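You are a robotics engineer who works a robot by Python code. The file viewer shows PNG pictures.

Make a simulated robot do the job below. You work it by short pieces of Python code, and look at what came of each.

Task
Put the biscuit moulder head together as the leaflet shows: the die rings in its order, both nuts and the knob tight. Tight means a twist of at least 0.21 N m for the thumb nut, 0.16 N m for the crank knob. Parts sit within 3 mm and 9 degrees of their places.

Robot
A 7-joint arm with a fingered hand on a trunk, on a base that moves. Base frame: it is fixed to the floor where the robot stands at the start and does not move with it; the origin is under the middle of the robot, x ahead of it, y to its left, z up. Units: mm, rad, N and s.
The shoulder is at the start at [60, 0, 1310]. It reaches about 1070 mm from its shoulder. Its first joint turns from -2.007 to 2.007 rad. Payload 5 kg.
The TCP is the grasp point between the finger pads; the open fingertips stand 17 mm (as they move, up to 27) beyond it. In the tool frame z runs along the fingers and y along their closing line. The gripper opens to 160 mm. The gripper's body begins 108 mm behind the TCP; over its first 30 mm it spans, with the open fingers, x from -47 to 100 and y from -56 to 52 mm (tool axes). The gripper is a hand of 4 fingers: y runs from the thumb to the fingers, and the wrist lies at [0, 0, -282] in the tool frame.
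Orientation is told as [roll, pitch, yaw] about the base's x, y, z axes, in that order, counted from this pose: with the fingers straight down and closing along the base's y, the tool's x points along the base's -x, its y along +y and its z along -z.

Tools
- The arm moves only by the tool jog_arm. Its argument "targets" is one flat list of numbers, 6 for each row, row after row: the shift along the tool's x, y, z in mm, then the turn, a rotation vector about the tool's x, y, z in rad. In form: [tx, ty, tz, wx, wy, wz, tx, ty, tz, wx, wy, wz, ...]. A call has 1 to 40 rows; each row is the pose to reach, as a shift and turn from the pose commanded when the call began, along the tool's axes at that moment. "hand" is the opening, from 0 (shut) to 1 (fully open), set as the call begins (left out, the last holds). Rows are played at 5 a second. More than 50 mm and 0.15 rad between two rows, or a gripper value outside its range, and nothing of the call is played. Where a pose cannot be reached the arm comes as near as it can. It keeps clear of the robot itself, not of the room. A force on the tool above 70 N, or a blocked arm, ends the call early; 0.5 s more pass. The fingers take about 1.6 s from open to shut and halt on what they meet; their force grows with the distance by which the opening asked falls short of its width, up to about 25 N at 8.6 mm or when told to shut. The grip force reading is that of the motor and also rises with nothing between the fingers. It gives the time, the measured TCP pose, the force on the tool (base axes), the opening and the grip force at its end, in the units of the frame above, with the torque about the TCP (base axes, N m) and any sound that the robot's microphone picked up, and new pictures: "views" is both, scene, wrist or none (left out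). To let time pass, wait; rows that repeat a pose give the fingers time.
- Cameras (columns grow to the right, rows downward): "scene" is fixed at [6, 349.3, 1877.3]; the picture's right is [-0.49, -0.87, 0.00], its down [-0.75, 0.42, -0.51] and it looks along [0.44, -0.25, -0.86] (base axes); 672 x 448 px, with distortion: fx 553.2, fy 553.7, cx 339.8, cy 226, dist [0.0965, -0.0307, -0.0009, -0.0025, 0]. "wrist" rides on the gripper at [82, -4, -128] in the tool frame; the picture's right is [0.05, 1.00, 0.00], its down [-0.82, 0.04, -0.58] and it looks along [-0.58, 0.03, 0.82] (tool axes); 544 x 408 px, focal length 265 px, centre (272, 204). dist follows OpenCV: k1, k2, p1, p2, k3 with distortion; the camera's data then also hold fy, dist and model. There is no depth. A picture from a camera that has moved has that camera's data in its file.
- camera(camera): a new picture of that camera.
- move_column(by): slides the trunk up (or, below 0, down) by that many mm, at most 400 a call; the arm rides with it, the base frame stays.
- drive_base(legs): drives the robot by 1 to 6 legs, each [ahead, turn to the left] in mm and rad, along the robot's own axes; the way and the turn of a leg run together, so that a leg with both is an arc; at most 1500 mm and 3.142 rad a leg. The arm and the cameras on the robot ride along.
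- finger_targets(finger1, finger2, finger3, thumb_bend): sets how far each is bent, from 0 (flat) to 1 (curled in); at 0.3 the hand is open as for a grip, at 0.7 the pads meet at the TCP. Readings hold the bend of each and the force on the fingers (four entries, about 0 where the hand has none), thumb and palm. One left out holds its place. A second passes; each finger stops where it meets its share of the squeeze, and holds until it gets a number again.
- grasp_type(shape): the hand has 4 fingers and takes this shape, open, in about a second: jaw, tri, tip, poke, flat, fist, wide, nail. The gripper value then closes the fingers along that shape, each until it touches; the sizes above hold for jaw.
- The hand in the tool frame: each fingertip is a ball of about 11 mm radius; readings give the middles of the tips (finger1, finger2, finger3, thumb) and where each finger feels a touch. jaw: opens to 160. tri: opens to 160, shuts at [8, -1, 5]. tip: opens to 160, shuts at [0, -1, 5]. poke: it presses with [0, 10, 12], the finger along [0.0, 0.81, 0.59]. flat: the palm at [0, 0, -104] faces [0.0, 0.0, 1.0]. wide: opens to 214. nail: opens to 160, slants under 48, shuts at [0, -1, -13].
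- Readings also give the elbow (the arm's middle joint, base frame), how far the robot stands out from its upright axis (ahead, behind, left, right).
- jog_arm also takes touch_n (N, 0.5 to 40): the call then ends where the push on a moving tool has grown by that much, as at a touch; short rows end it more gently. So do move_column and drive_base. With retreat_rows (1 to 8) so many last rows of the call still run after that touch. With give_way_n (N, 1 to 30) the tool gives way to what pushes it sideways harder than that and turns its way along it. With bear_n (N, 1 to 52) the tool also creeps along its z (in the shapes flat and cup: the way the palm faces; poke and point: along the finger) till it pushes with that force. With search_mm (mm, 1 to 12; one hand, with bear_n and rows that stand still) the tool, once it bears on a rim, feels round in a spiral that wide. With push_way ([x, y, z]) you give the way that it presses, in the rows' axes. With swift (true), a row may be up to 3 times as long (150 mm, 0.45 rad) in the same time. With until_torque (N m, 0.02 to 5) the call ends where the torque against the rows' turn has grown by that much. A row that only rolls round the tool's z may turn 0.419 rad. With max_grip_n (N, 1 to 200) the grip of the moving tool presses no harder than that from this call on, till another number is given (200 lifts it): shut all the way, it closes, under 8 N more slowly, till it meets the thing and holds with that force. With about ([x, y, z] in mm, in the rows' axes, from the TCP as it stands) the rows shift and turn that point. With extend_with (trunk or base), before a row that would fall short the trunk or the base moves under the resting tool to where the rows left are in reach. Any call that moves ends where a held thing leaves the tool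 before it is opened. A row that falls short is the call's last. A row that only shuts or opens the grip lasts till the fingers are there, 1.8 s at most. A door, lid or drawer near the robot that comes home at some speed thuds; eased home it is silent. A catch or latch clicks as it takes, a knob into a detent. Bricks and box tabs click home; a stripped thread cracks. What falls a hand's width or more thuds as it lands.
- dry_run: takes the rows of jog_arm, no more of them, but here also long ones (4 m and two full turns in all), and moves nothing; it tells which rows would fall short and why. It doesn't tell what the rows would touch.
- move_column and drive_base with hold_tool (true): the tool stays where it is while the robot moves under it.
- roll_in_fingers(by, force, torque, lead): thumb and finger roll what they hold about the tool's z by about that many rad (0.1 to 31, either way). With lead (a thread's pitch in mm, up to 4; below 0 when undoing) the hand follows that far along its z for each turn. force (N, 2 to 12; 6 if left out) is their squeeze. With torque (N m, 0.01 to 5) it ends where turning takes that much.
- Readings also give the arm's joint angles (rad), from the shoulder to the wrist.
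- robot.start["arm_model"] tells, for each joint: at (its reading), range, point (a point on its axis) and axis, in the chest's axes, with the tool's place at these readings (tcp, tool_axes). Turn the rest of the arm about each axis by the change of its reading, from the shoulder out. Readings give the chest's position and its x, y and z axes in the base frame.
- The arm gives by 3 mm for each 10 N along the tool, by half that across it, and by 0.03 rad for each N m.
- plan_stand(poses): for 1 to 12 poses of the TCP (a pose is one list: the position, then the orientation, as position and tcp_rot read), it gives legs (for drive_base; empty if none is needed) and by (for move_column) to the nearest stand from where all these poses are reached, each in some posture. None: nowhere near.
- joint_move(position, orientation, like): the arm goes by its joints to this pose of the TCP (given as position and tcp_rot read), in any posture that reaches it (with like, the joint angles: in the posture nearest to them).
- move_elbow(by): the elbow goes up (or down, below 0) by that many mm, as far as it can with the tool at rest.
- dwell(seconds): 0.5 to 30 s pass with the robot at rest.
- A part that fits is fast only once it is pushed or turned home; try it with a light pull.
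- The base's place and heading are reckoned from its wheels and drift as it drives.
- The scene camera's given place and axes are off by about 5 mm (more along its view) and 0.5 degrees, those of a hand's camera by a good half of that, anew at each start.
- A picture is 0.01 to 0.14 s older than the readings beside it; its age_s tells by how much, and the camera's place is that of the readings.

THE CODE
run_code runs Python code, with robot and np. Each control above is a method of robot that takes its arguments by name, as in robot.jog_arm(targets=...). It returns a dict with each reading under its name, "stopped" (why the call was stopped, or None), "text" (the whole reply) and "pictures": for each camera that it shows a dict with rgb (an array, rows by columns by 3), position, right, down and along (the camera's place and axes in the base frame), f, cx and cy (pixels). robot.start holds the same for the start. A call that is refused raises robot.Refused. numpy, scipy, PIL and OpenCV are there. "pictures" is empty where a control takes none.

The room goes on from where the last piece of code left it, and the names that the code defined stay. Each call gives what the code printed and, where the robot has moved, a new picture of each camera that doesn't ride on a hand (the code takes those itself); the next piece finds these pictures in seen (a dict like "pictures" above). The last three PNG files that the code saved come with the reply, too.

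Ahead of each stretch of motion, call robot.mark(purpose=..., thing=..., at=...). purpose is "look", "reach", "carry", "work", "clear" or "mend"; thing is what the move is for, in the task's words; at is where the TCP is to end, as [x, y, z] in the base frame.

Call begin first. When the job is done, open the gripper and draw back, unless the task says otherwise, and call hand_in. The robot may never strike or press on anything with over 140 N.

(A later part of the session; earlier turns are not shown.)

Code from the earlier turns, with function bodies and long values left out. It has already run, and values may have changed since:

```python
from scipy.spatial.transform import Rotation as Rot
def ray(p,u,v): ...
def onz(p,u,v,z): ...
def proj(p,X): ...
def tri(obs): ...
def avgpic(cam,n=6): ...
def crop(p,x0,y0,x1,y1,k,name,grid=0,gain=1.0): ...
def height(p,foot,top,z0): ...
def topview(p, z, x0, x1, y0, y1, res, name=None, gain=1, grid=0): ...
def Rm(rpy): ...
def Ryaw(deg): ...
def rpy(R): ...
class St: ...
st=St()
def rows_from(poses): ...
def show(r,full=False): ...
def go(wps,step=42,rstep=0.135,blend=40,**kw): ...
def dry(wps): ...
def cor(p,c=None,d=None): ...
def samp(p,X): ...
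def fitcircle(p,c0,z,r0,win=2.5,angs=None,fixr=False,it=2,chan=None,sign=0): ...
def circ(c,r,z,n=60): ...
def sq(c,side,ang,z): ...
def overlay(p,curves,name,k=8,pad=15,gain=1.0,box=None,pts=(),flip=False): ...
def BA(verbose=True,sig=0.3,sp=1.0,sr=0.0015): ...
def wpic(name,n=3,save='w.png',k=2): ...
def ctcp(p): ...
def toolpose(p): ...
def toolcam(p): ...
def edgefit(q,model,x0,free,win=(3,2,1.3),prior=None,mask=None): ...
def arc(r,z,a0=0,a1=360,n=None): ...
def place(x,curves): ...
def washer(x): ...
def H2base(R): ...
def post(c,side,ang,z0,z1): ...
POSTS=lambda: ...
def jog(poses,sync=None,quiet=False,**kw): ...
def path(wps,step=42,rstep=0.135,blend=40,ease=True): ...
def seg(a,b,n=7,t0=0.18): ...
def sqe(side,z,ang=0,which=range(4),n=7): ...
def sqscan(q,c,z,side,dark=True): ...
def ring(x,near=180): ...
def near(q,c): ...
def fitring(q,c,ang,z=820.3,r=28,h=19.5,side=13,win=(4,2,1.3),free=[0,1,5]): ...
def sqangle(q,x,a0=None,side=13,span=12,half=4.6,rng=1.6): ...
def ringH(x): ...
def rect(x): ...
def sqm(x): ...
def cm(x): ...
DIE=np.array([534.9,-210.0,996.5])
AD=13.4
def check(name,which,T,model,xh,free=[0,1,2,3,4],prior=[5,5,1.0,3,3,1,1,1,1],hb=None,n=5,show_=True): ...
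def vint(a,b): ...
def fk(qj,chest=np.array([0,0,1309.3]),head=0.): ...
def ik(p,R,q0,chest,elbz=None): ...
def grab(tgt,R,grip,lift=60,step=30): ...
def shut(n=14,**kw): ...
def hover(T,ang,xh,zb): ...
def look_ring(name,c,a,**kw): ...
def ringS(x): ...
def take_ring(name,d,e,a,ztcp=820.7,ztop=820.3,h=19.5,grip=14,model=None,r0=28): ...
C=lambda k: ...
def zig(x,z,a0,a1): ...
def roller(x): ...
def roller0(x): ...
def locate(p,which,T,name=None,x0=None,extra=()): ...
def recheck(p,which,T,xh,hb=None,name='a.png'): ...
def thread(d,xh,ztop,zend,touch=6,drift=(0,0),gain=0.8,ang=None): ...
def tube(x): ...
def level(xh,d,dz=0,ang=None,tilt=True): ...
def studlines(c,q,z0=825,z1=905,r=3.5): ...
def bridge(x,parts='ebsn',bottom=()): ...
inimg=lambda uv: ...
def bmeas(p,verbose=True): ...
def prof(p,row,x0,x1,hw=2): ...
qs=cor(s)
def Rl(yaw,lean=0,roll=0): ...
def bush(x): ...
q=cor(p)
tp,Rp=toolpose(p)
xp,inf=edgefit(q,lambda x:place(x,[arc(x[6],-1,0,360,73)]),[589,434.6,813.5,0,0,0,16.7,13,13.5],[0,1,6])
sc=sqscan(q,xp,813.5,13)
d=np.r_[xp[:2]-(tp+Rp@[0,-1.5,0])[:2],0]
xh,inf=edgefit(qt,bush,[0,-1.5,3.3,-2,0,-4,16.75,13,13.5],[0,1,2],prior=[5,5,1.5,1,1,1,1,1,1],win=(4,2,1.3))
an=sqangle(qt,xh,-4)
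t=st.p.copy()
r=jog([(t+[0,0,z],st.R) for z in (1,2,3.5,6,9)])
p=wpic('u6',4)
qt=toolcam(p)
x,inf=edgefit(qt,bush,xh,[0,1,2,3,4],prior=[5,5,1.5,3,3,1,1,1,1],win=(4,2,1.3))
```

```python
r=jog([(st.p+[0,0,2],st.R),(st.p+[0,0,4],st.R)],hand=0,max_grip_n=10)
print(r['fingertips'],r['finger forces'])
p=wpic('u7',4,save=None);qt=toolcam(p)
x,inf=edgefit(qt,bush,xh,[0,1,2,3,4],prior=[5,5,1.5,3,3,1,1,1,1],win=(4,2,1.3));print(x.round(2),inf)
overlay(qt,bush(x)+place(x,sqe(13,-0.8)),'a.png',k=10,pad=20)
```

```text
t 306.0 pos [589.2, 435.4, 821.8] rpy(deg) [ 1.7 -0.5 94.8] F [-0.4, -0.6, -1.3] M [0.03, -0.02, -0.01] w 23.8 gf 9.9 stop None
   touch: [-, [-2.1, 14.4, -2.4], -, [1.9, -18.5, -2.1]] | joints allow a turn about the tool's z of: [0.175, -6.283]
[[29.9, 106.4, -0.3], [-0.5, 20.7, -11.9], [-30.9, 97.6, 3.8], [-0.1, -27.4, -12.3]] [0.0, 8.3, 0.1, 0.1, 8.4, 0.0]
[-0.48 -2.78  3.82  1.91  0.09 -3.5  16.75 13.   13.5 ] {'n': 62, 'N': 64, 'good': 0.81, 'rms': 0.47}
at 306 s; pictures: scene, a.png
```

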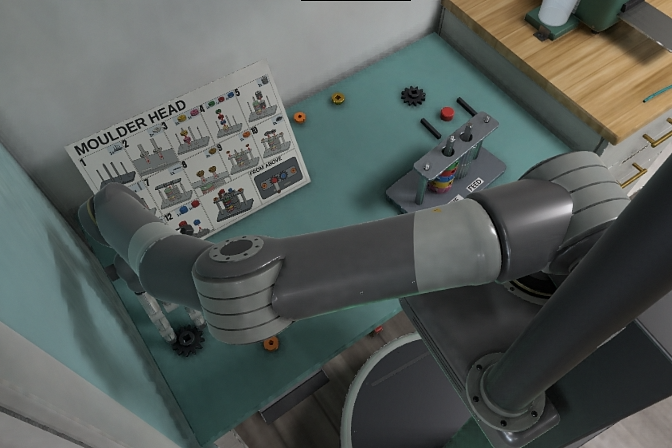

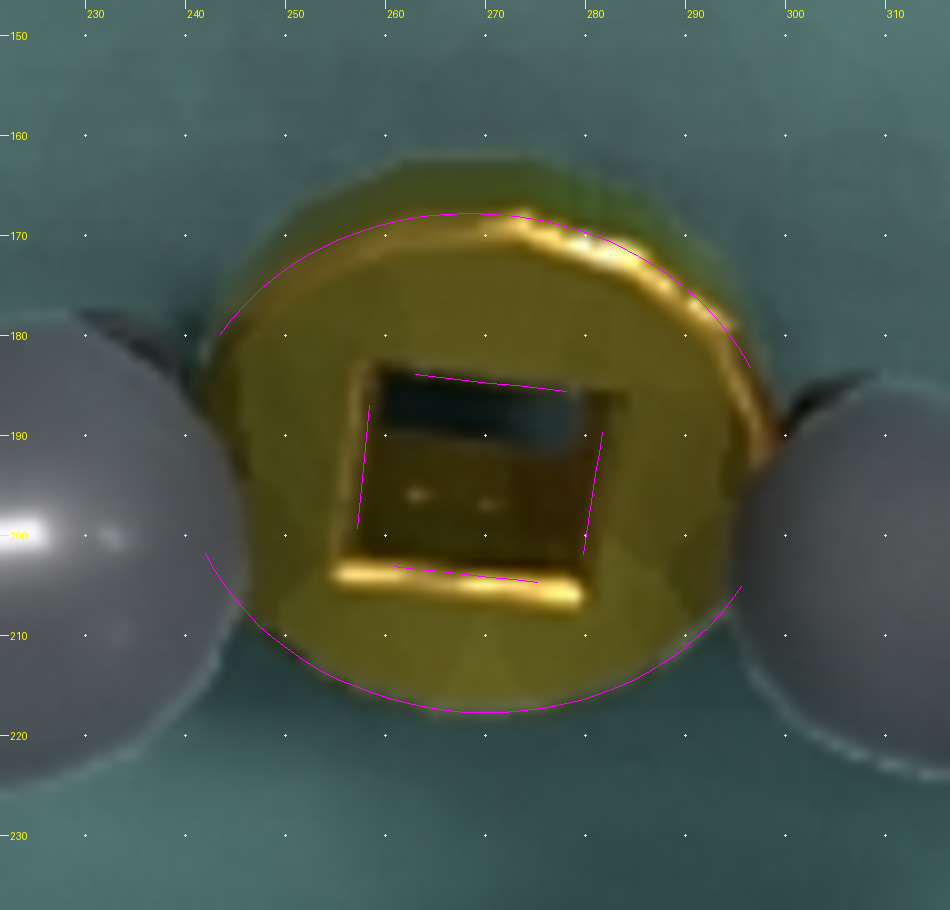

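```python
xh=np.array([-0.2,-2.7,3.3,0.5,0,-3.5,16.75,13,13.5])
tgt,R=hover(DIE,AD,xh,1003);print(tgt,np.degrees(rpy(R)))
r=go([(np.array([585,428,875.]),Rl(95,0,1)),(np.array([565,200,995.]),Ryaw(99)),(np.array([545,-60,1032.]),Ryaw(104)),(np.r_[tgt[:2],1028],R),(tgt,R)],step=36)
p=wpic('u8',5);qt=toolcam(p)
x,inf=edgefit(qt,bush,xh,[0,1,2,3,4],prior=[5,5,1,2,2,1,1,1,1],win=(3,2,1.3));an=sqangle(qt,x,-3.5);print(x.round(2),inf,an)
overlay(qt,bush(x)+place(x,sqe(13,-0.8)),'a.png',k=8,pad=35)
```

```text
[ 532.25846288 -210.59353321 1013.2       ] [  0.    0.  106.9]
t 310.9 pos [531.7, -209.6, 1008.4] rpy(deg) [ -0.3  -0.6 107.1] F [-0.1, 0.2, -0.1] M [0.02, -0.02, -0.01] w 23.7 gf 9.4 stop None
   touch: [-, [-1.7, 13.5, -1.9], -, [2.5, -18.9, -1.5]] | joints allow a turn about the tool's z of: [2.094, -6.109]
[ 4.63 -2.55 -3.02  1.1   0.41 -3.5  16.75 13.   13.5 ] {'n': 64, 'N': 64, 'good': 0.89, 'rms': 0.43} (np.float64(-6.0), [-8.5, -9.0, -5.5, -5.5])
at 311 s; pictures: scene, w.png, a.png
```

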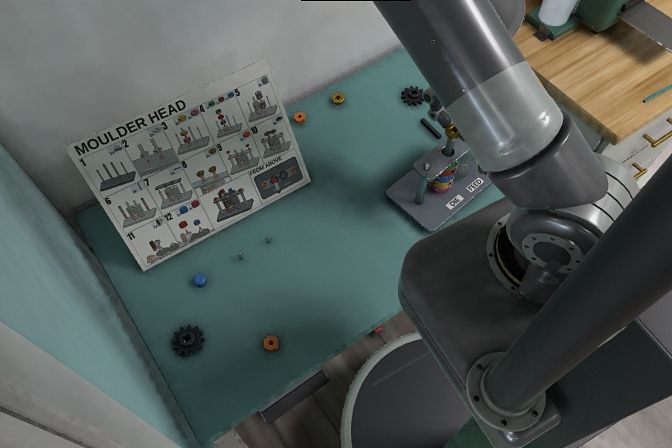

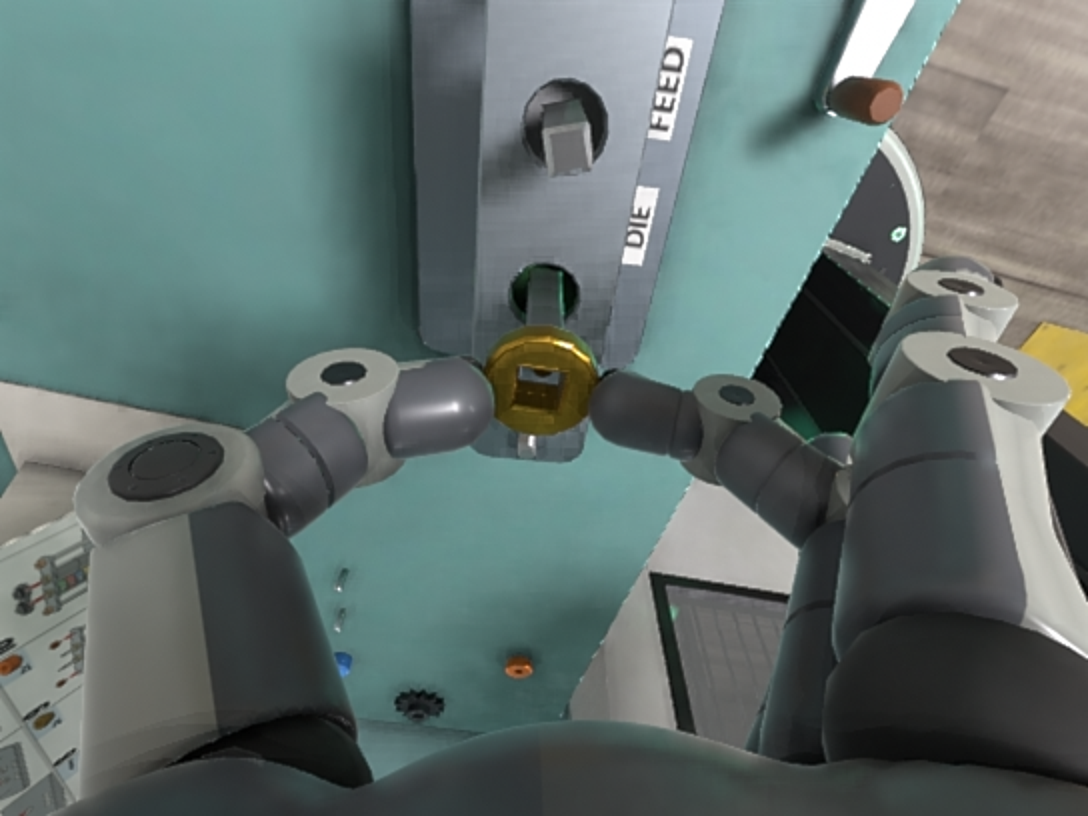

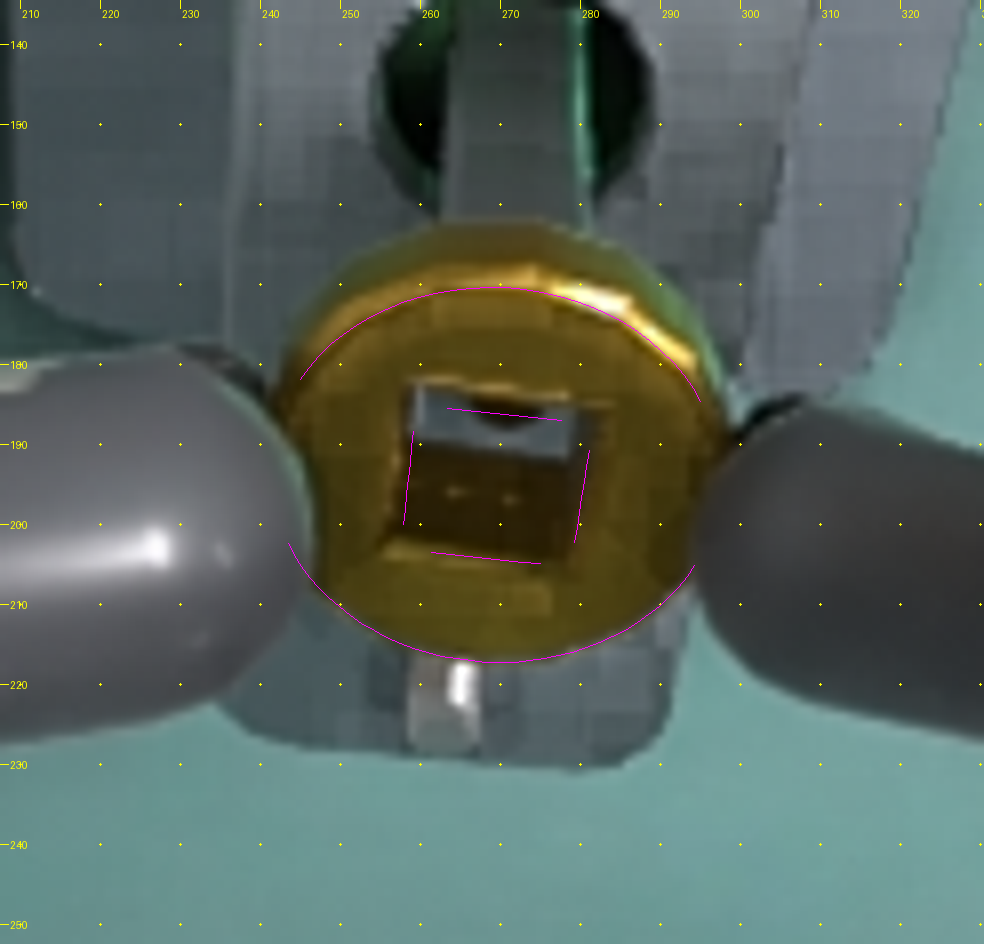

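```python
def bushS(x):
    r=x[6];a=180-x[5]
    return place(x,[arc(r,-1.0,a+120,a+240,35),arc(r,-x[9],a-65,a+65,33)])
x0=np.r_[-0.2,-2.7,3.3,0.5,0,-3.5,16.75,13,13.5,7.5]
for n in ('u5','u6','u7'):
    qt=toolcam(st.pics[n]);xa,inf=edgefit(qt,bush,x0,[0,1],win=(2,1.3,1));xb_,inf2=edgefit(qt,bushS,xa,[9],win=(2,1.3,1));print(n,xa[:3].round(2),xb_[9].round(2),inf2)
x0[9]=xb_[9]
xh,d,p=check('u8',"FDf",DIE,bushS,x0,free=[0,1,2],prior=[5,5,0.3,1,1,1,1,1,1,1])
print(sqangle(toolcam(p),xh,-4.5))
```

```text
u5 [ 0.31 -1.78  3.3 ] 7.46 {'n': 68, 'N': 68, 'good': 0.87, 'rms': 0.38}
u6 [ 0.03 -1.6   3.3 ] 7.44 {'n': 68, 'N': 68, 'good': 0.75, 'rms': 0.43}
u7 [-0.18 -2.75  3.3 ] 7.31 {'n': 68, 'N': 68, 'good': 0.75, 'rms': 0.44}
hand [ 0.21 -2.49  2.34  0.5   0.   -3.5 ] {'n': 68, 'N': 68, 'good': 0.85, 'rms': 0.42} | base [-0.77 -0.56 -0.19 -0.02 -0.03  0.02] {'n': 110, 'N': 116, 'good': 0.74, 'rms': 0.54}
bottom middle - target: base [ 0.76  0.18 -0.91] H [-0.06 -0.78 -0.92] tcp-cmd [ 0.4 -0.8 -6.7] tilt [ -0.32  -0.39 107.12]
(np.float64(-4.5), [-8.5, -8.5, -5.5, -3.0])
at 311 s; pictures: a.png
```

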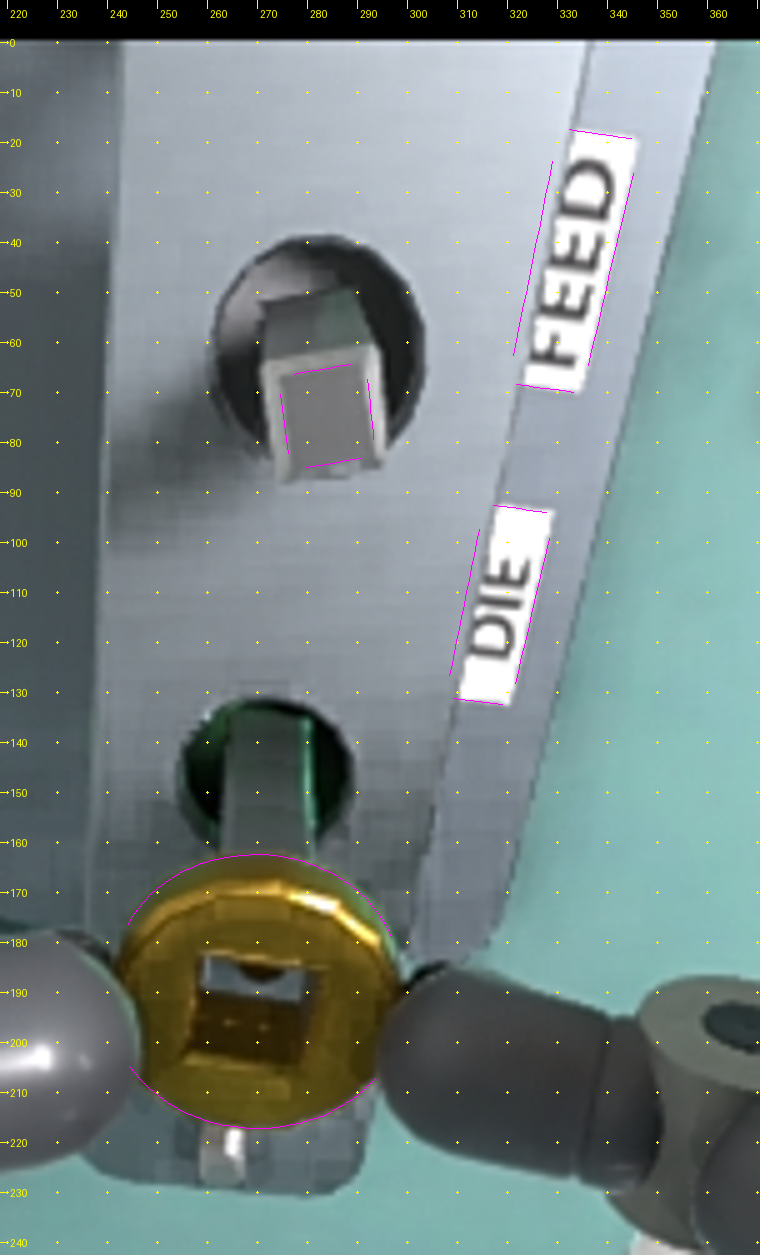

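```python
print(st.r['text'])
print(robot.dry_run(targets=[0,0,0,0,0,0,0,0,10,0,0,0])['text'])
p2=avgpic('wrist',1);print(toolpose(p2)[0],np.degrees(rpy(toolpose(p2)[1])))
print([ (j['range']) for j in robot.start['arm_model']['joints']] if 'joints' in robot.start['arm_model'] else robot.start['arm_model'])
```

```text
t: 310.9
position: [531.7, -209.6, 1008.4]
tcp_rot: [-0.005, -0.01, 1.869]
wrist_force: [-0.1, 0.2, -0.1]
moment: [0.02, -0.02, -0.01]
gripper_width: 23.7
finger_force: 9.4
shape: nail
bend: [0.18, 0.7, 0.26, 0.53]
finger forces: [0.1, 8.0, 0.0, 0.0, 8.1, 0.0]
fingertips: [[29.9, 103.5, 1.7], [-0.5, 20.7, -11.9], [-30.6, 95.5, 3.4], [-0.1, -27.4, -12.3]]
touch: [-, [-1.7, 13.5, -1.9], -, [2.5, -18.9, -1.5]]
joint angles: [-0.522, 0.829, -1.058, 2.306, 0.956, 0.902, 1.189]
elbow: [448.0, 61.0, 1563.2]
joints allow a turn about the tool's z of: [2.094, -6.109]
trunk travel left (down, up): [-925.0, 65.0]
robot x, y, heading: [115.2, -60.2, 0.005]
stands out: [509.0, 302.0, 345.0, 345.0]
chest position: [116.0, -60.3, 1315.8]
chest axes: [[1.0, 0.0018, -0.0001], [-0.0018, 1.0, -0.0001], [0.0001, 0.0001, 1.0]]
every row is in reach
fingertips at the last pose, as now bent (base frame): [[442.0, -270.0, 995.0], [512.0, -218.0, 1010.0], [431.0, -211.0, 993.0], [558.0, -204.0, 1011.0]]
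[ 532.66074551 -211.36391974 1006.54656824] [ -0.32041232  -0.39403043 107.12174539]
{'at': [0.62849, 1.60675, -1.71287, 1.56329, 0.87965, 2.1197, 1.79612], 'range': [[-1.95477, 1.95477], [-0.31416, 2.70526], [-2.56563, 2.56563], [0.03491, 2.56563], [-2.86234, 2.86234], [-2.86234, 2.86234], [-3.00197, 3.00197]], 'point': [[60.0, 0.2, -99.9], [60.0, 0.2, 0.1], [153.8, -68.0, -4.1], [349.9, -258.9, -8.2], [310.1, -383.5, 8.1], [157.2, -599.6, 45.9], [157.2, -599.6, -24.1]], 'axis': [[0.0, -0.0002, -1.0], [0.5879, 0.8089, -0.0001], [0.8084, -0.5875, -0.0358], [-0.1119, -0.0937, -0.9893], [-0.5718, -0.8082, 0.1413], [0.1946, -0.8439, -0.4999], [0.0, -0.0003, -1.0]], 'slides': [False, False, False, False, False, False, False], 'tcp': [157.2, -599.7, -235.8], 'tool_axes': [[-1.0, -0.0013, 0.0], [-0.0013, 1.0, -0.0003], [0.0, -0.0003, -1.0]]}
at 311 s; pictures: scene
```

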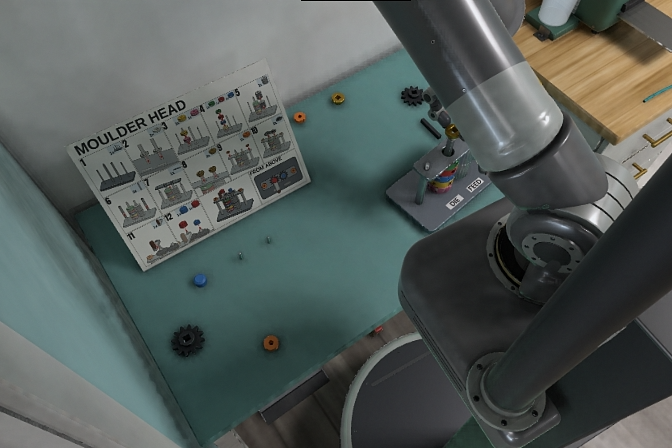

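```python
import re,ast
def tipsat(row):
    t=robot.dry_run(targets=[float(v) for v in row])['text']
    return np.array(ast.literal_eval(re.search(r'\(base frame\): (\[\[.*\]\])',t).group(1)))
def sync():
    A=np.stack([(tipsat(list(np.eye(3)[k]*1500.3)+[0,0,0])-tipsat(list(-np.eye(3)[k]*1499.7)+[0,0,0])).mean(0)/3000 for k in range(3)],1)
    U,_,Vt=np.linalg.svd(A);R=U@Vt
    # two opposite half turns cancel the tips' own offsets
    P=[]
    for rv in ([0,0,0],[np.pi,0,0],[0,np.pi,0],[0,0,np.pi]):
        sh=np.random.uniform(-0.5,0.5,3);P.append(tipsat(list(sh)+rv).mean(0)-R@sh)
    P=np.mean(P,0)
    print('sync: dp',(P-st.p).round(2),'rpy',np.degrees(rpy(R)).round(2),'was',np.degrees(rpy(st.R)).round(2));st.p,st.R=P,R
sync();print(st.p)
```

```text
Traceback (most recent call last):
  File "code136", line 14, in <module>
    sync();print(st.p)
    ~~~~^^
  File "code136", line 6, in sync
    A=np.stack([(tipsat(list(np.eye(3)[k]*1500.3)+[0,0,0])-tipsat(list(-np.eye(3)[k]*1499.7)+[0,0,0])).mean(0)/3000 for k in range(3)],1)
                 ~~~~~~^^^^^^^^^^^^^^^^^^^^^^^^^^^^^^^^^^^
  File "code136", line 3, in tipsat
    t=robot.dry_run(targets=[float(v) for v in row])['text']
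      ~~~~~~~~~~~~~^^^^^^^^^^^^^^^^^^^^^^^^^^^^^^^^^
Refused: 1500.3 is not a number from -1500 to 1500
at 311 s; pictures: none, as the robot has not moved
```

```python
def sync():
    A=np.stack([(tipsat(list(np.eye(3)[k]*1400.3)+[0,0,0])-tipsat(list(-np.eye(3)[k]*1399.7)+[0,0,0])).mean(0)/2800 for k in range(3)],1)
    U,_,Vt=np.linalg.svd(A);R=U@Vt
    P=[]
    for rv in ([0,0,0],[3.1415,0,0],[0,3.1415,0],[0,0,3.1415]):
        sh=np.random.uniform(-0.5,0.5,3);P.append(tipsat(list(sh)+rv).mean(0)-R@sh)
    P=np.mean(P,0)
    print('sync: dp',(P-st.p).round(2),'rpy',np.degrees(rpy(R)).round(2),'was',np.degrees(rpy(st.R)).round(2));st.p,st.R=P,R
sync();print(st.p)
```

```text
sync: dp [-0.24 -1.06 -5.51] rpy [ -0.32  -0.32 106.85] was [  0.    0.  106.9]
[ 532.01464742 -211.65135414 1007.68746638]
at 311 s; pictures: scene
```

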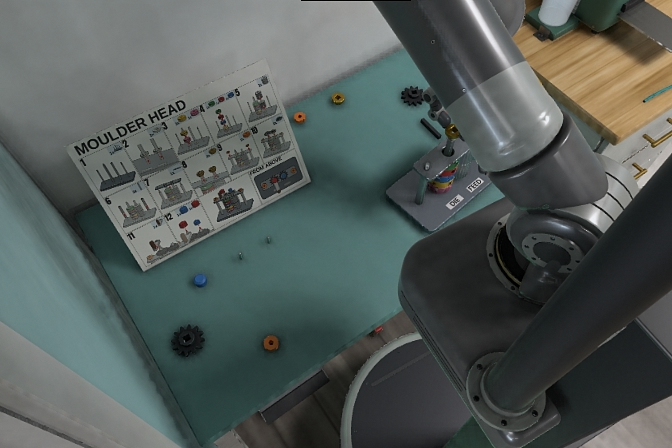

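```python
R=Ryaw(107.9); xy=st.p[:2]+np.array(d[:2])*0.9
zs=[1003,998,995.5,994,992,989,984,972,960,956,954,952,950,948.5,947]
r=jog([(np.r_[xy,z],R) for z in zs],touch_n=3.5)
print(st.p,r['finger forces'])
p=wpic('u9',4)
```

```text
t 312.8 pos [531.7, -211.0, 991.7] rpy(deg) [  0.2   0.  108.2] F [0.1, 1.5, 0.7] M [-0.01, -0.01, 0.02] w 23.7 gf 10.1 stop stopped in row 7: the force on the tool changed by as much as was asked; the commanded pose now lies on the row's line, as far along as the tool got
   touch: [-, [-1.8, 14.2, -2.3], -, [2.0, -18.5, -1.9]] | joints allow a turn about the tool's z of: [2.094, -6.109] | stopped in row 7: the force on the tool changed by as much as was asked; the commanded pose now lies on the row's line, as far along as the tool got
[ 531.32638625 -211.81678837  991.7       ] [0.0, 8.2, 0.0, 0.1, 8.6, 0.1]
at 313 s; pictures: scene, w.png
```

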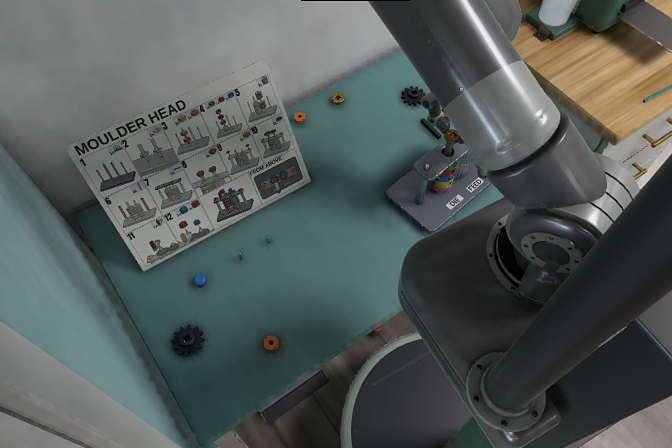

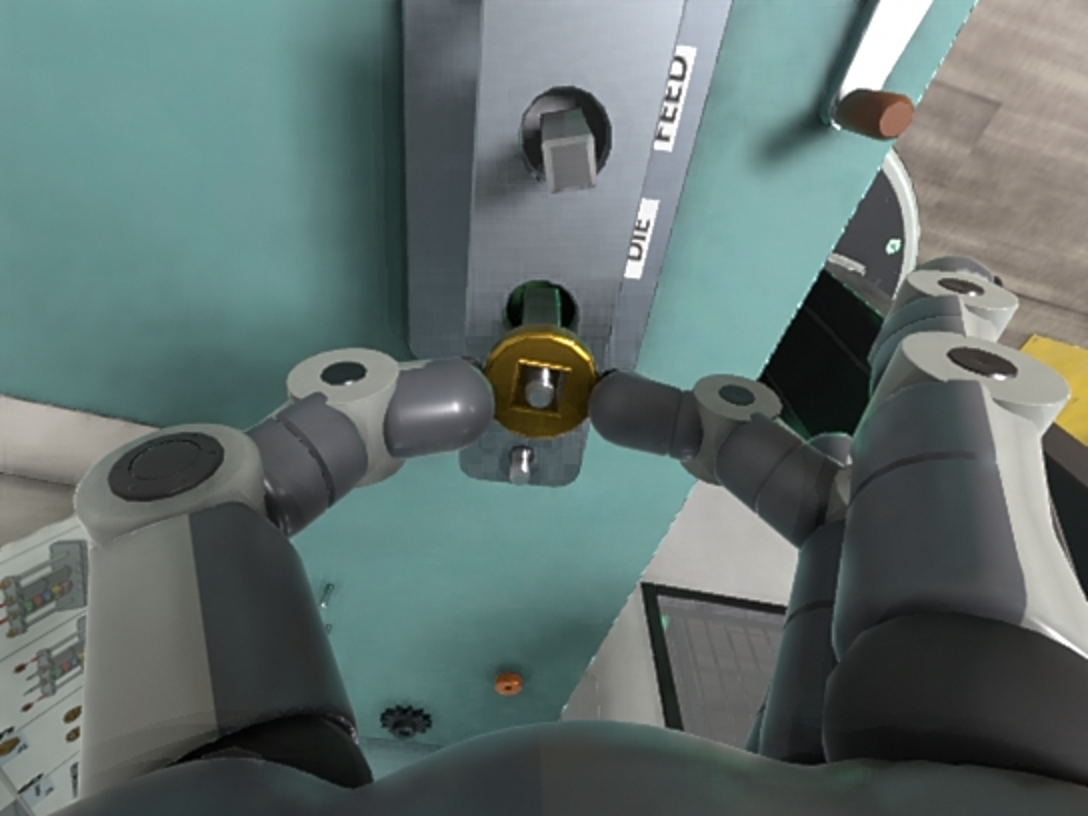

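```python
sync()
xh2,d,p=check('u9',"f",DIE,bushS,xh,free=[0,1,2,4],prior=[5,5,0.3,1,4,1,1,1,1,1],show_=False)
qt=toolcam(p);tp,Rp=toolpose(p);Hb=H2base(Rp)
tipH=Hb.T@(DIE-tp);print(tipH)
overlay(qt,bushS(xh2)+place(xh2,sqe(13,-0.8))+[arc(3.2,0,0,360)+tipH],'a.png',k=14,box=(236,140,304,222),gain=1.4)
crop(p,236,140,304,222,14,'b.png',0,1.6)
```

```text
sync: dp [-0.03 -0.07  1.07] rpy [ -0.    0.  107.9] was [  0.    0.  107.9]
hand [ 2.42 -2.83  2.23  0.5   6.35 -3.5 ] {'n': 67, 'N': 68, 'good': 0.85, 'rms': 0.43} | base [ 0.44 -0.16  0.07 -0.   -0.    0.  ] {'n': 27, 'N': 36, 'good': 0.89, 'rms': 0.39}
bottom middle - target: base [ -1.47  -0.81 -16.27] H [ -0.32   1.62 -16.28] tcp-cmd [ 0.3 -0.8 -1.3] tilt [  0.1   -0.06 108.21]
[ 1.54643095 -3.95957221  5.013113  ]
at 313 s; pictures: scene, a.png, b.png
```

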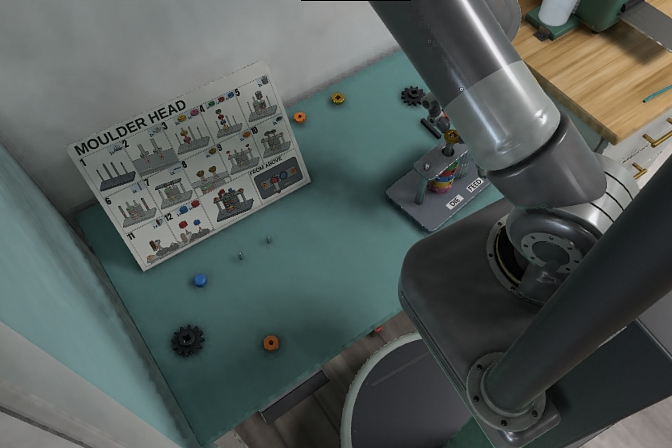

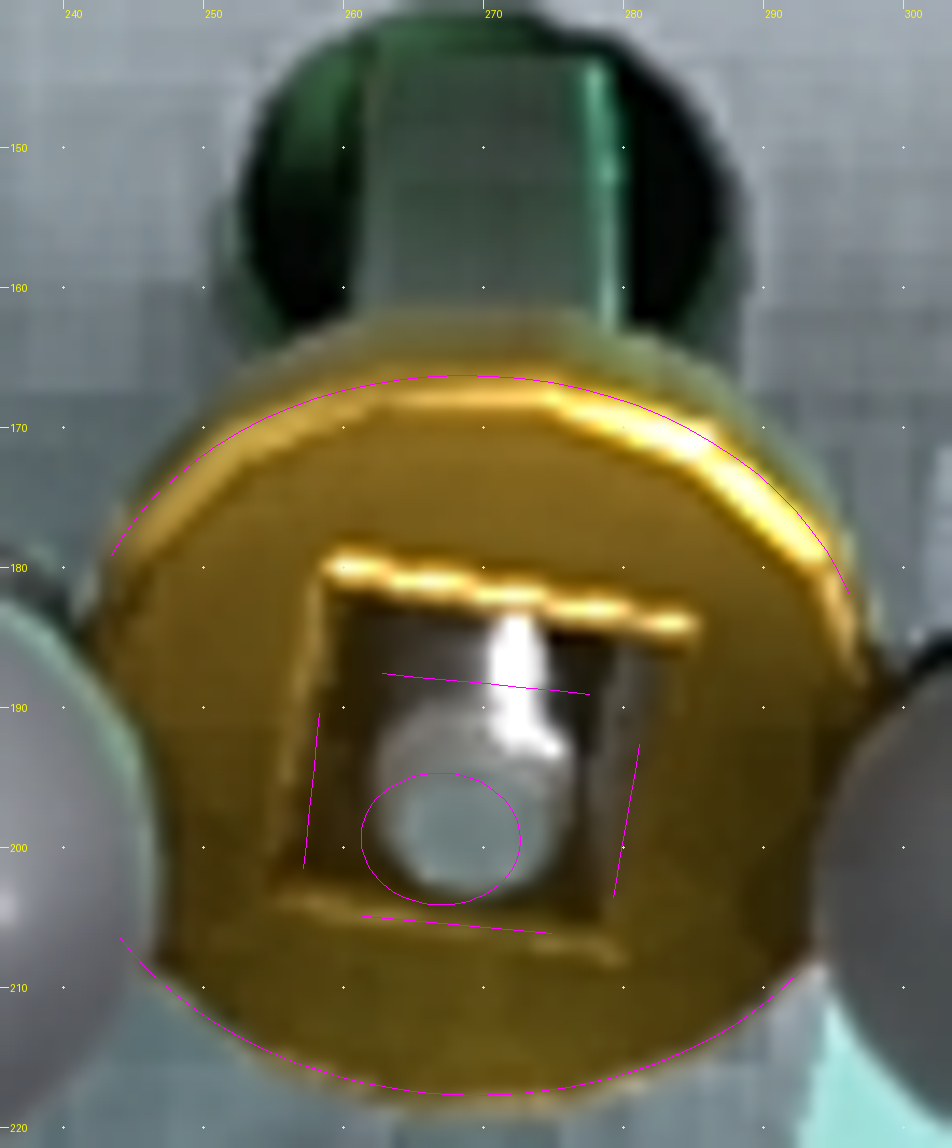

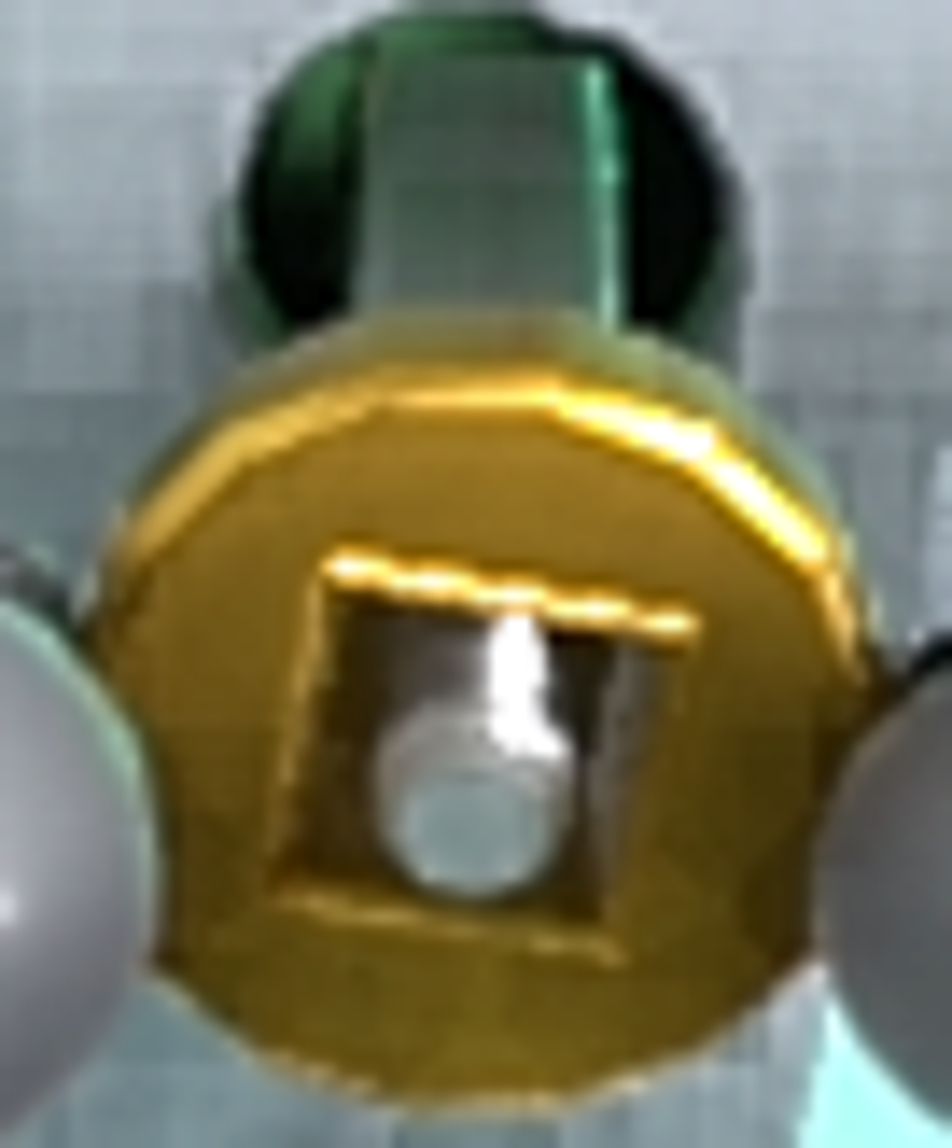

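```python
R=st.R; xy=(st.p+H2base(R)@np.array([1.7,0,0]))[:2]
zs=[992.8,991.5,989.5,986,980,968,959,956,954,952,950,948.5,947]
r=jog([(np.r_[xy,z],R) for z in zs],touch_n=4.5)
if r['stopped']: sync()
print(st.p,r['finger forces'])
p=wpic('u10',4)
```

```text
t 316.5 pos [531.3, -211.5, 948.4] rpy(deg) [  0.2   0.  108.1] F [1.5, 0.1, 2.0] M [-0.01, -0.02, 0.01] w 23.0 gf 10.3 stop stopped in row 13: the force on the tool changed by as much as was asked; the commanded pose now lies on the row's line, as far along as the tool got
   touch: [-, [-1.5, 13.9, -1.9], -, [2.2, -18.9, -1.7]] | joints allow a turn about the tool's z of: [2.094, -6.283] | stopped in row 13: the force on the tool changed by as much as was asked; the commanded pose now lies on the row's line, as far along as the tool got
sync: dp [ 0.08 -0.09  0.74] rpy [ -0.    0.  107.9] was [ -0.    0.  107.9]
[ 530.8486873  -210.35348658  949.1262913 ] [0.1, 7.8, 0.1, 0.0, 9.3, 0.0]
at 316 s; pictures: scene, w.png
```

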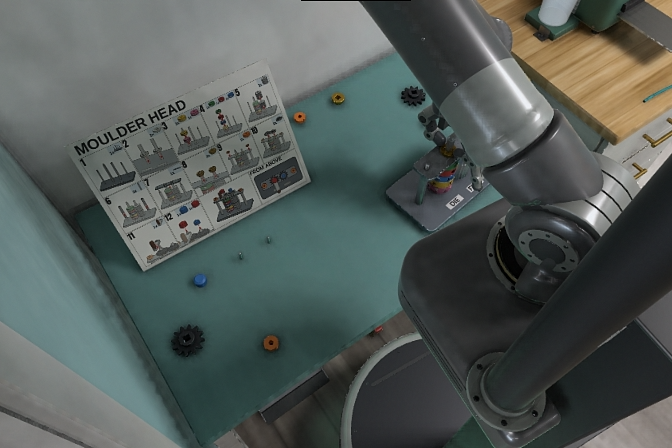

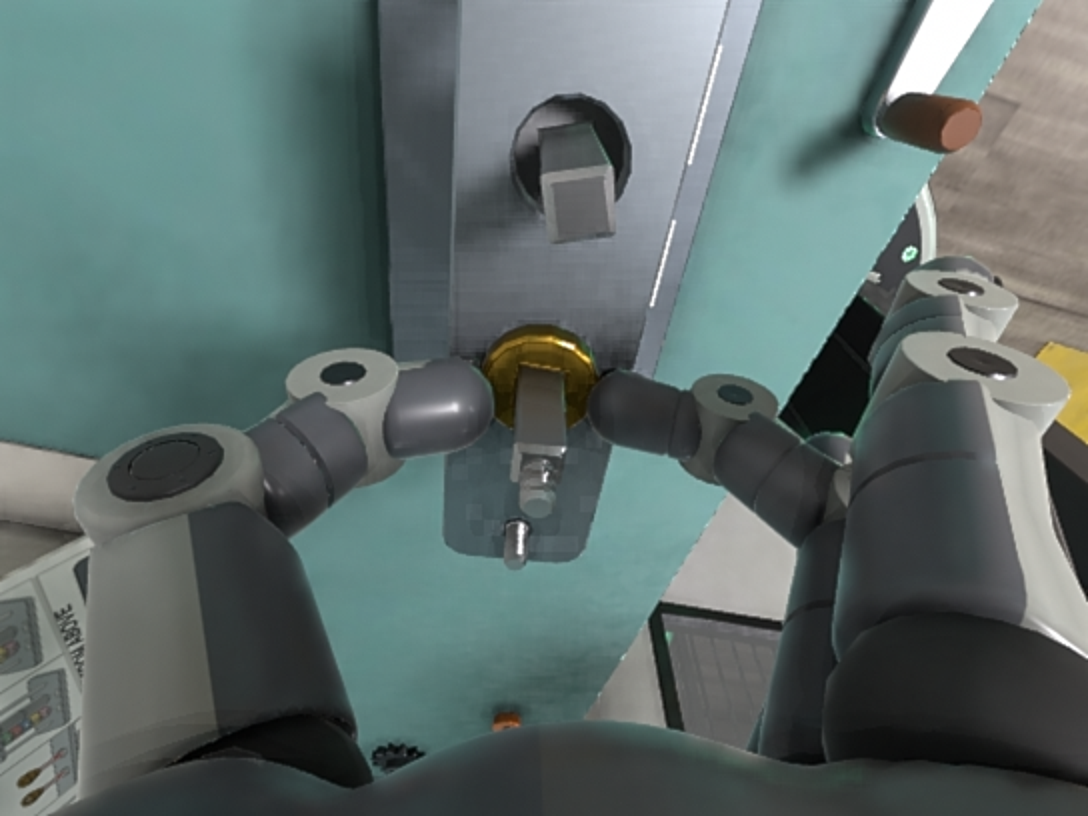

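```python
print(sqscan(qs,[891.7,-140.9],813.5,13))
def reach(wps):
    t=robot.dry_run(targets=rows_from(wps))['text'].split('\n')[0];return t[:150]
for nm,P in (('bushA',(891,-141)),('nutA',(881,-26))):
  for yaw in (7,15,22,30,38,45):
    print(nm,yaw,reach([(np.array([540,-212,1020.]),Ryaw(103)),(np.array([780,P[1]-20,950.]),Rl(yaw+15,10)),(np.array([P[0]-10,P[1],860.]),Rl(yaw,12)),(np.array([P[0],P[1],810.]),Rl(yaw,12))]))
print(st.r['joint angles'],st.r['elbow'])
```

```text
[   0.93   19.    890.9  -140.7 ]
bushA 7 would fall short: row 3, 4 (row 3: joint 7 at its end (1 is at the shoulder); short by 66.0 mm and 0.122 rad; another posture of the arm reaches the l
bushA 15 would fall short: row 3, 4 (row 3: joint 7 at its end (1 is at the shoulder); short by 34.0 mm and 0.07 rad; another posture of the arm reaches the la
bushA 22 would fall short: row 3, 4 (row 3: joint 7 at its end (1 is at the shoulder); short by 7.0 mm and 0.017 rad; another posture of the arm reaches the la
bushA 30 every row is in reach
bushA 38 every row is in reach
bushA 45 every row is in reach
nutA 7 would fall short: row 3, 4 (row 3: the arm would meet the robot's body; short by 101.0 mm and 0.209 rad; another posture of the arm reaches the last p
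nutA 15 would fall short: row 3, 4 (row 3: joint 7 at its end (1 is at the shoulder); short by 67.0 mm and 0.14 rad; another posture of the arm reaches the la
nutA 22 would fall short: row 3, 4 (row 3: joint 7 at its end (1 is at the shoulder); short by 39.0 mm and 0.087 rad; another posture of the arm reaches the l
nutA 30 would fall short: row 3, 4 (row 3: joint 7 at its end (1 is at the shoulder); short by 5.0 mm and 0.017 rad; another posture of the arm reaches the la
nutA 38 every row is in reach
nutA 45 every row is in reach
[-0.431, 0.937, -0.911, 2.285, 1.162, 0.824, 1.073] [485.3, 50.8, 1525.3]
at 316 s; pictures: scene
```

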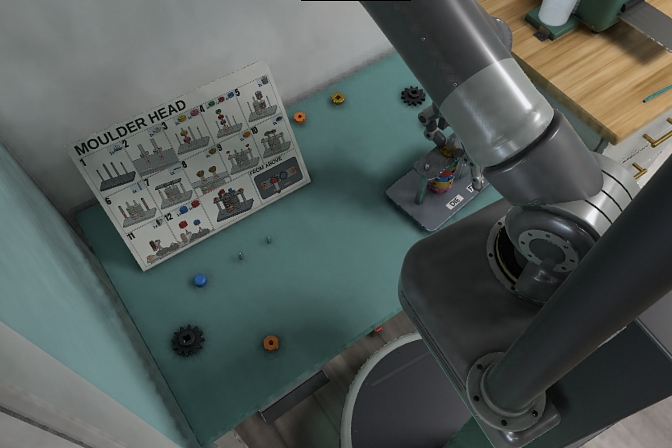

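```python
robot.mark(purpose='clear',thing='brass bush',at=[531,-210,1015])
r=jog([(st.p,st.R)],hand=0.27)
robot.mark(purpose='reach',thing='brass bush',at=[891,-141,810])
RA=Rl(30,12,1); cA=np.array([891.3,-140.8,813.5])
look=cA+H2base(RA)@np.array([-6,2,36])
r=go([(np.array([532,-210,1022.]),Ryaw(107)),(np.array([640,-190,1020.]),Rl(85,4)),(np.array([820,-160,915.]),Rl(38,12,1)),(look,RA)])
p=wpic('v1',4);print(r['fingertips'],r['joint angles'])
```

```text
t 318.0 pos [531.0, -209.6, 950.4] rpy(deg) [  0.2   0.  108.1] F [-0.3, 0.0, 0.4] M [0.01, -0.04, 0.01] w 41.5 gf 0.2 stop None
   mean force: [0.47, 0.21, 0.41] | joints allow a turn about the tool's z of: [2.094, -6.283]
t 321.6 pos [878.3, -145.3, 846.6] rpy(deg) [  1.1 -12.1  30. ] F [-0.3, -0.2, 0.5] M [0.0, 0.01, 0.02] w 41.8 gf 0.0 stop None
   joints allow a turn about the tool's z of: [0.0, -6.283]
[[29.6, 123.1, -12.8], [-0.2, 31.5, -11.3], [-29.7, 125.1, -15.8], [-0.3, -33.5, -12.6]] [-0.344, 1.573, -1.051, 1.171, 1.243, 1.258, 2.953]
at 322 s; pictures: scene, w.png
```

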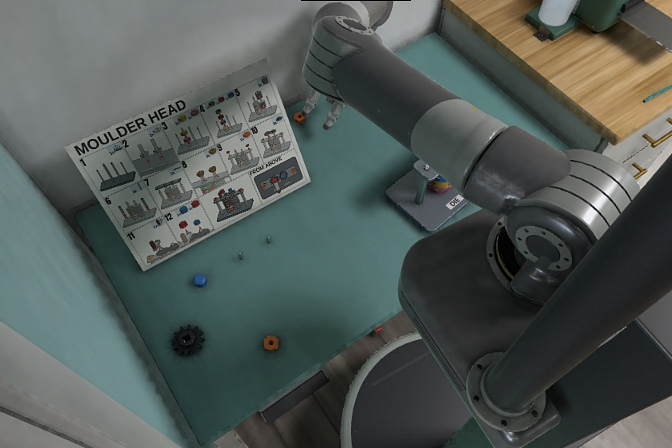

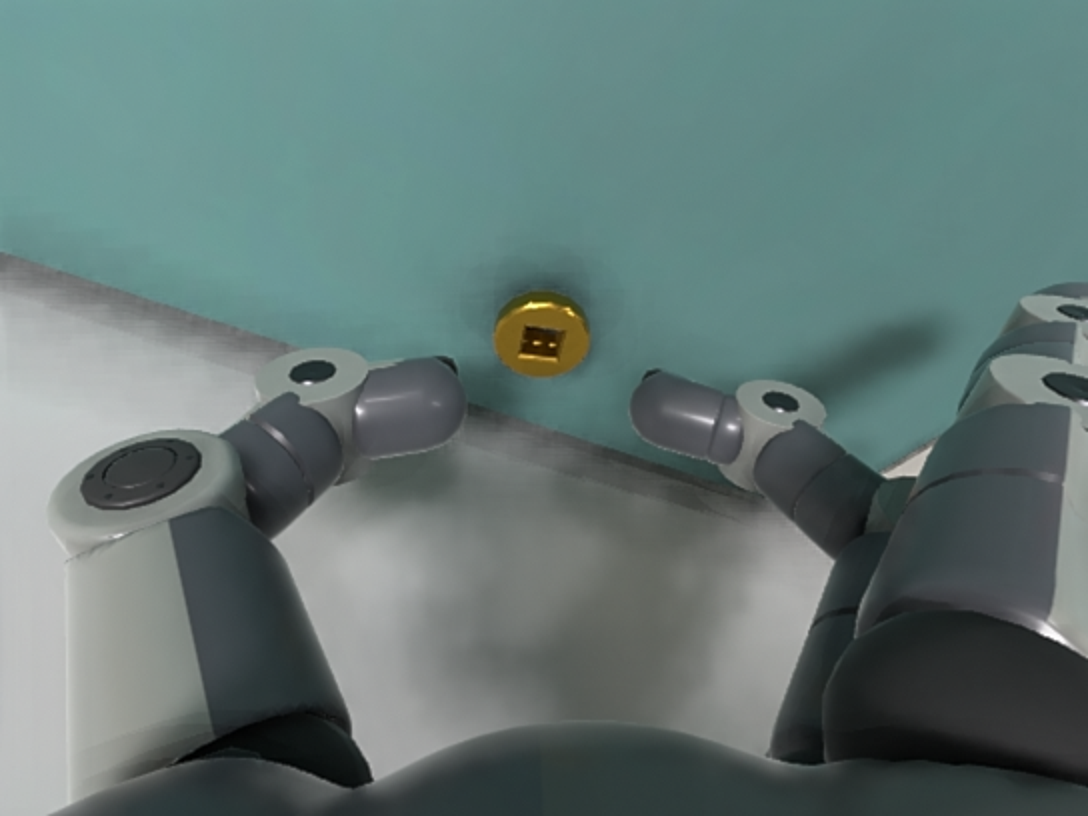

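```python
q=cor(p);tp,Rp=toolpose(p);print(tp-st.p)
for uv in [(0,126),(140,172),(240,204),(370,245)]: print(onz(q,*uv,800).round(0))
def bushW(x,near):
    a=near-x[5]
    return place(x,[arc(x[6],-1.0,a+100,a+260,35),arc(x[6],-x[9],a-70,a+70,33)])
xp,inf=edgefit(q,lambda x:bushW(x,210),[891.3,-140.8,813.5,0,0,19,16.75,13,13.5,7.4],[0,1,6],win=(4,2,1.3));sc=sqscan(q,xp,813.5,13);an=sqangle(q,xp,sc[1]);print(xp.round(2),inf,sc,an)
xp[5]=an[0]
overlay(q,bushW(xp,210)+place(xp,sqe(13,-0.8)),'a.png',k=12)
t=np.r_[xp[:2],812.2]-H2base(st.R)@np.array([0,-2,2.5])-np.r_[(tp-st.p)[:2],0];print(t)
dry([(t,st.R)])
```

```text
[ 0.01105556  0.0318513  -0.98576739]
[ 962. -303.  800.]
[ 954. -218.  800.]
[ 945. -137.  800.]
[928.   6. 800.]
[ 892.37 -140.    813.5     0.      0.     19.     14.97   13.     13.5     7.4 ] {'n': 68, 'N': 68, 'good': 0.49, 'rms': 0.59} [   0.88   23.    890.82 -141.3 ] (np.float64(21.0), [24.0, 33.5, 20.5, 11.5])
[ 891.77738287 -138.00322643  809.7891455 ]
every row is in reach
fingertips at the last pose, as now bent (base frame): [[802.0, -48.0, 819.0], [874.0, -112.0, 821.0], [852.0, -17.0, 833.0], [907.0, -169.0, 822.0]]
at 322 s; pictures: scene, a.png
```

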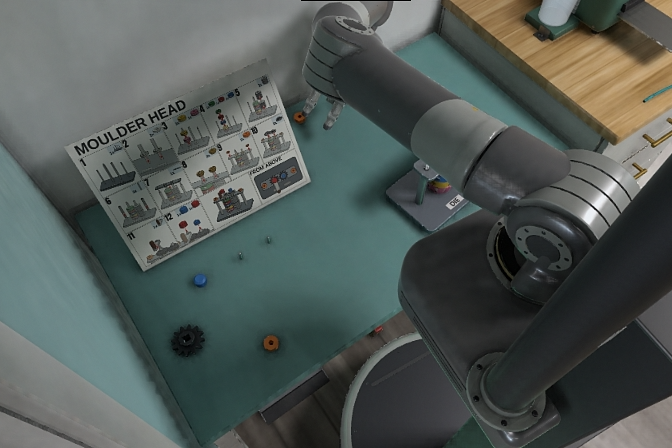

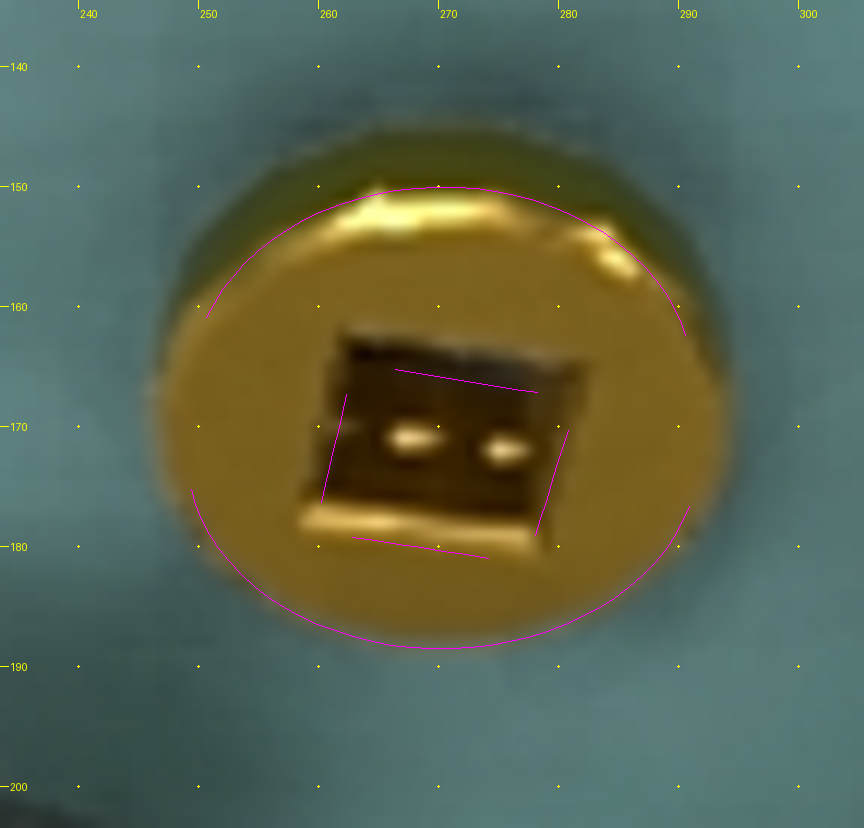

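```python
def bushT(x,near):
    a=near-x[5]
    return place(x,[arc(x[6],-1.0,a+80,a+280,45),arc(x[6],-1.0,a-70,a+70,25),arc(x[6],-x[9],a-70,a+70,25)])
xp,inf=edgefit(q,lambda x:bushT(x,210),[890.8,-141,813.5,0,0,23,16.75,13,13.5,7.3],[0,1],win=(2,1.3,1));an=sqangle(q,xp,23);print(xp.round(2),inf,an)
overlay(q,bushT(xp,210)+place(xp,sqe(13,-0.8)),'b.png',k=10)
assert np.linalg.norm(xp[:2]-[891,-141])<1.5
t=np.r_[xp[:2],812.8]-H2base(st.R)@np.array([0,-2,2.5])-np.r_[(tp-st.p)[:2],0];print(t)
r=go([(t+[-2,-1,12],st.R),(t,st.R)],step=16,touch_n=5)
if r['stopped']: sync()
else:
    r=shut(4)
p=wpic('v2',5);qt=toolcam(p);tp,Rp=toolpose(p);Hb=H2base(Rp)
c=Hb.T@(xp[:3]-tp);e=Rot.from_matrix(Hb.T@Rot.from_euler('z',23,degrees=True).as_matrix()).as_euler('zxy',degrees=True);print(c,e)
xh,inf=edgefit(qt,lambda x:bushT(x,180),[*c,e[1],e[2],e[0],16.75,13,13.5,7.3],[0,1,2],prior=[5,5,0.4]+[1]*7,win=(3,2,1.3));an=sqangle(qt,xh);print(xh.round(2),inf,an)
overlay(qt,bushT(xh,180)+place(xh,sqe(13,-0.8)),'a.png',k=10,pad=20)
```

```text
[ 890.42 -141.2   813.5     0.      0.     23.     16.75   13.     13.5     7.3 ] {'n': 95, 'N': 95, 'good': 0.99, 'rms': 0.23} (np.float64(23.0), [23.5, 20.5, 23.5, 21.5])
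[ 889.82793515 -139.20453232  810.3891455 ]
t 323.6 pos [890.3, -137.6, 811.7] rpy(deg) [  1.1 -12.1  30. ] F [0.4, -0.7, -0.4] M [0.01, 0.03, 0.0] w 41.8 gf 0.1 stop None
   joints allow a turn about the tool's z of: [0.0, -6.283]
t 325.1 pos [889.9, -137.6, 812.1] rpy(deg) [  1.  -12.1  30. ] F [-0.5, 1.0, 1.1] M [-0.03, -0.02, -0.02] w 24.6 gf 4.0 stop None
   mean force: [-0.27, 0.11, 0.69] | touch: [-, [-1.3, 15.4, -2.4], -, [1.8, -19.8, -2.7]] | joints allow a turn about the tool's z of: [0.0, -6.283]
[[30.4, 117.4, -7.2], [0.8, 21.8, -11.8], [-30.2, 112.9, -5.0], [-0.3, -26.3, -14.1]] [0.0, 3.8, 0.1, 0.0, 3.4, 0.0]
[-0.09906529 -1.7369385   2.77693266] [-7.28950761 -1.10081843 12.10909792]
[ 0.48 -2.07  2.82 -1.1  12.11 -7.29 16.75 13.   13.5   7.3 ] {'n': 95, 'N': 95, 'good': 0.63, 'rms': 0.63} (np.float64(-8.289507613442119), [-7.28950761344212, -8.289507613442119, -6.78950761344212, -11.289507613442119])
at 325 s; pictures: scene, b.png, w.png, a.png
```

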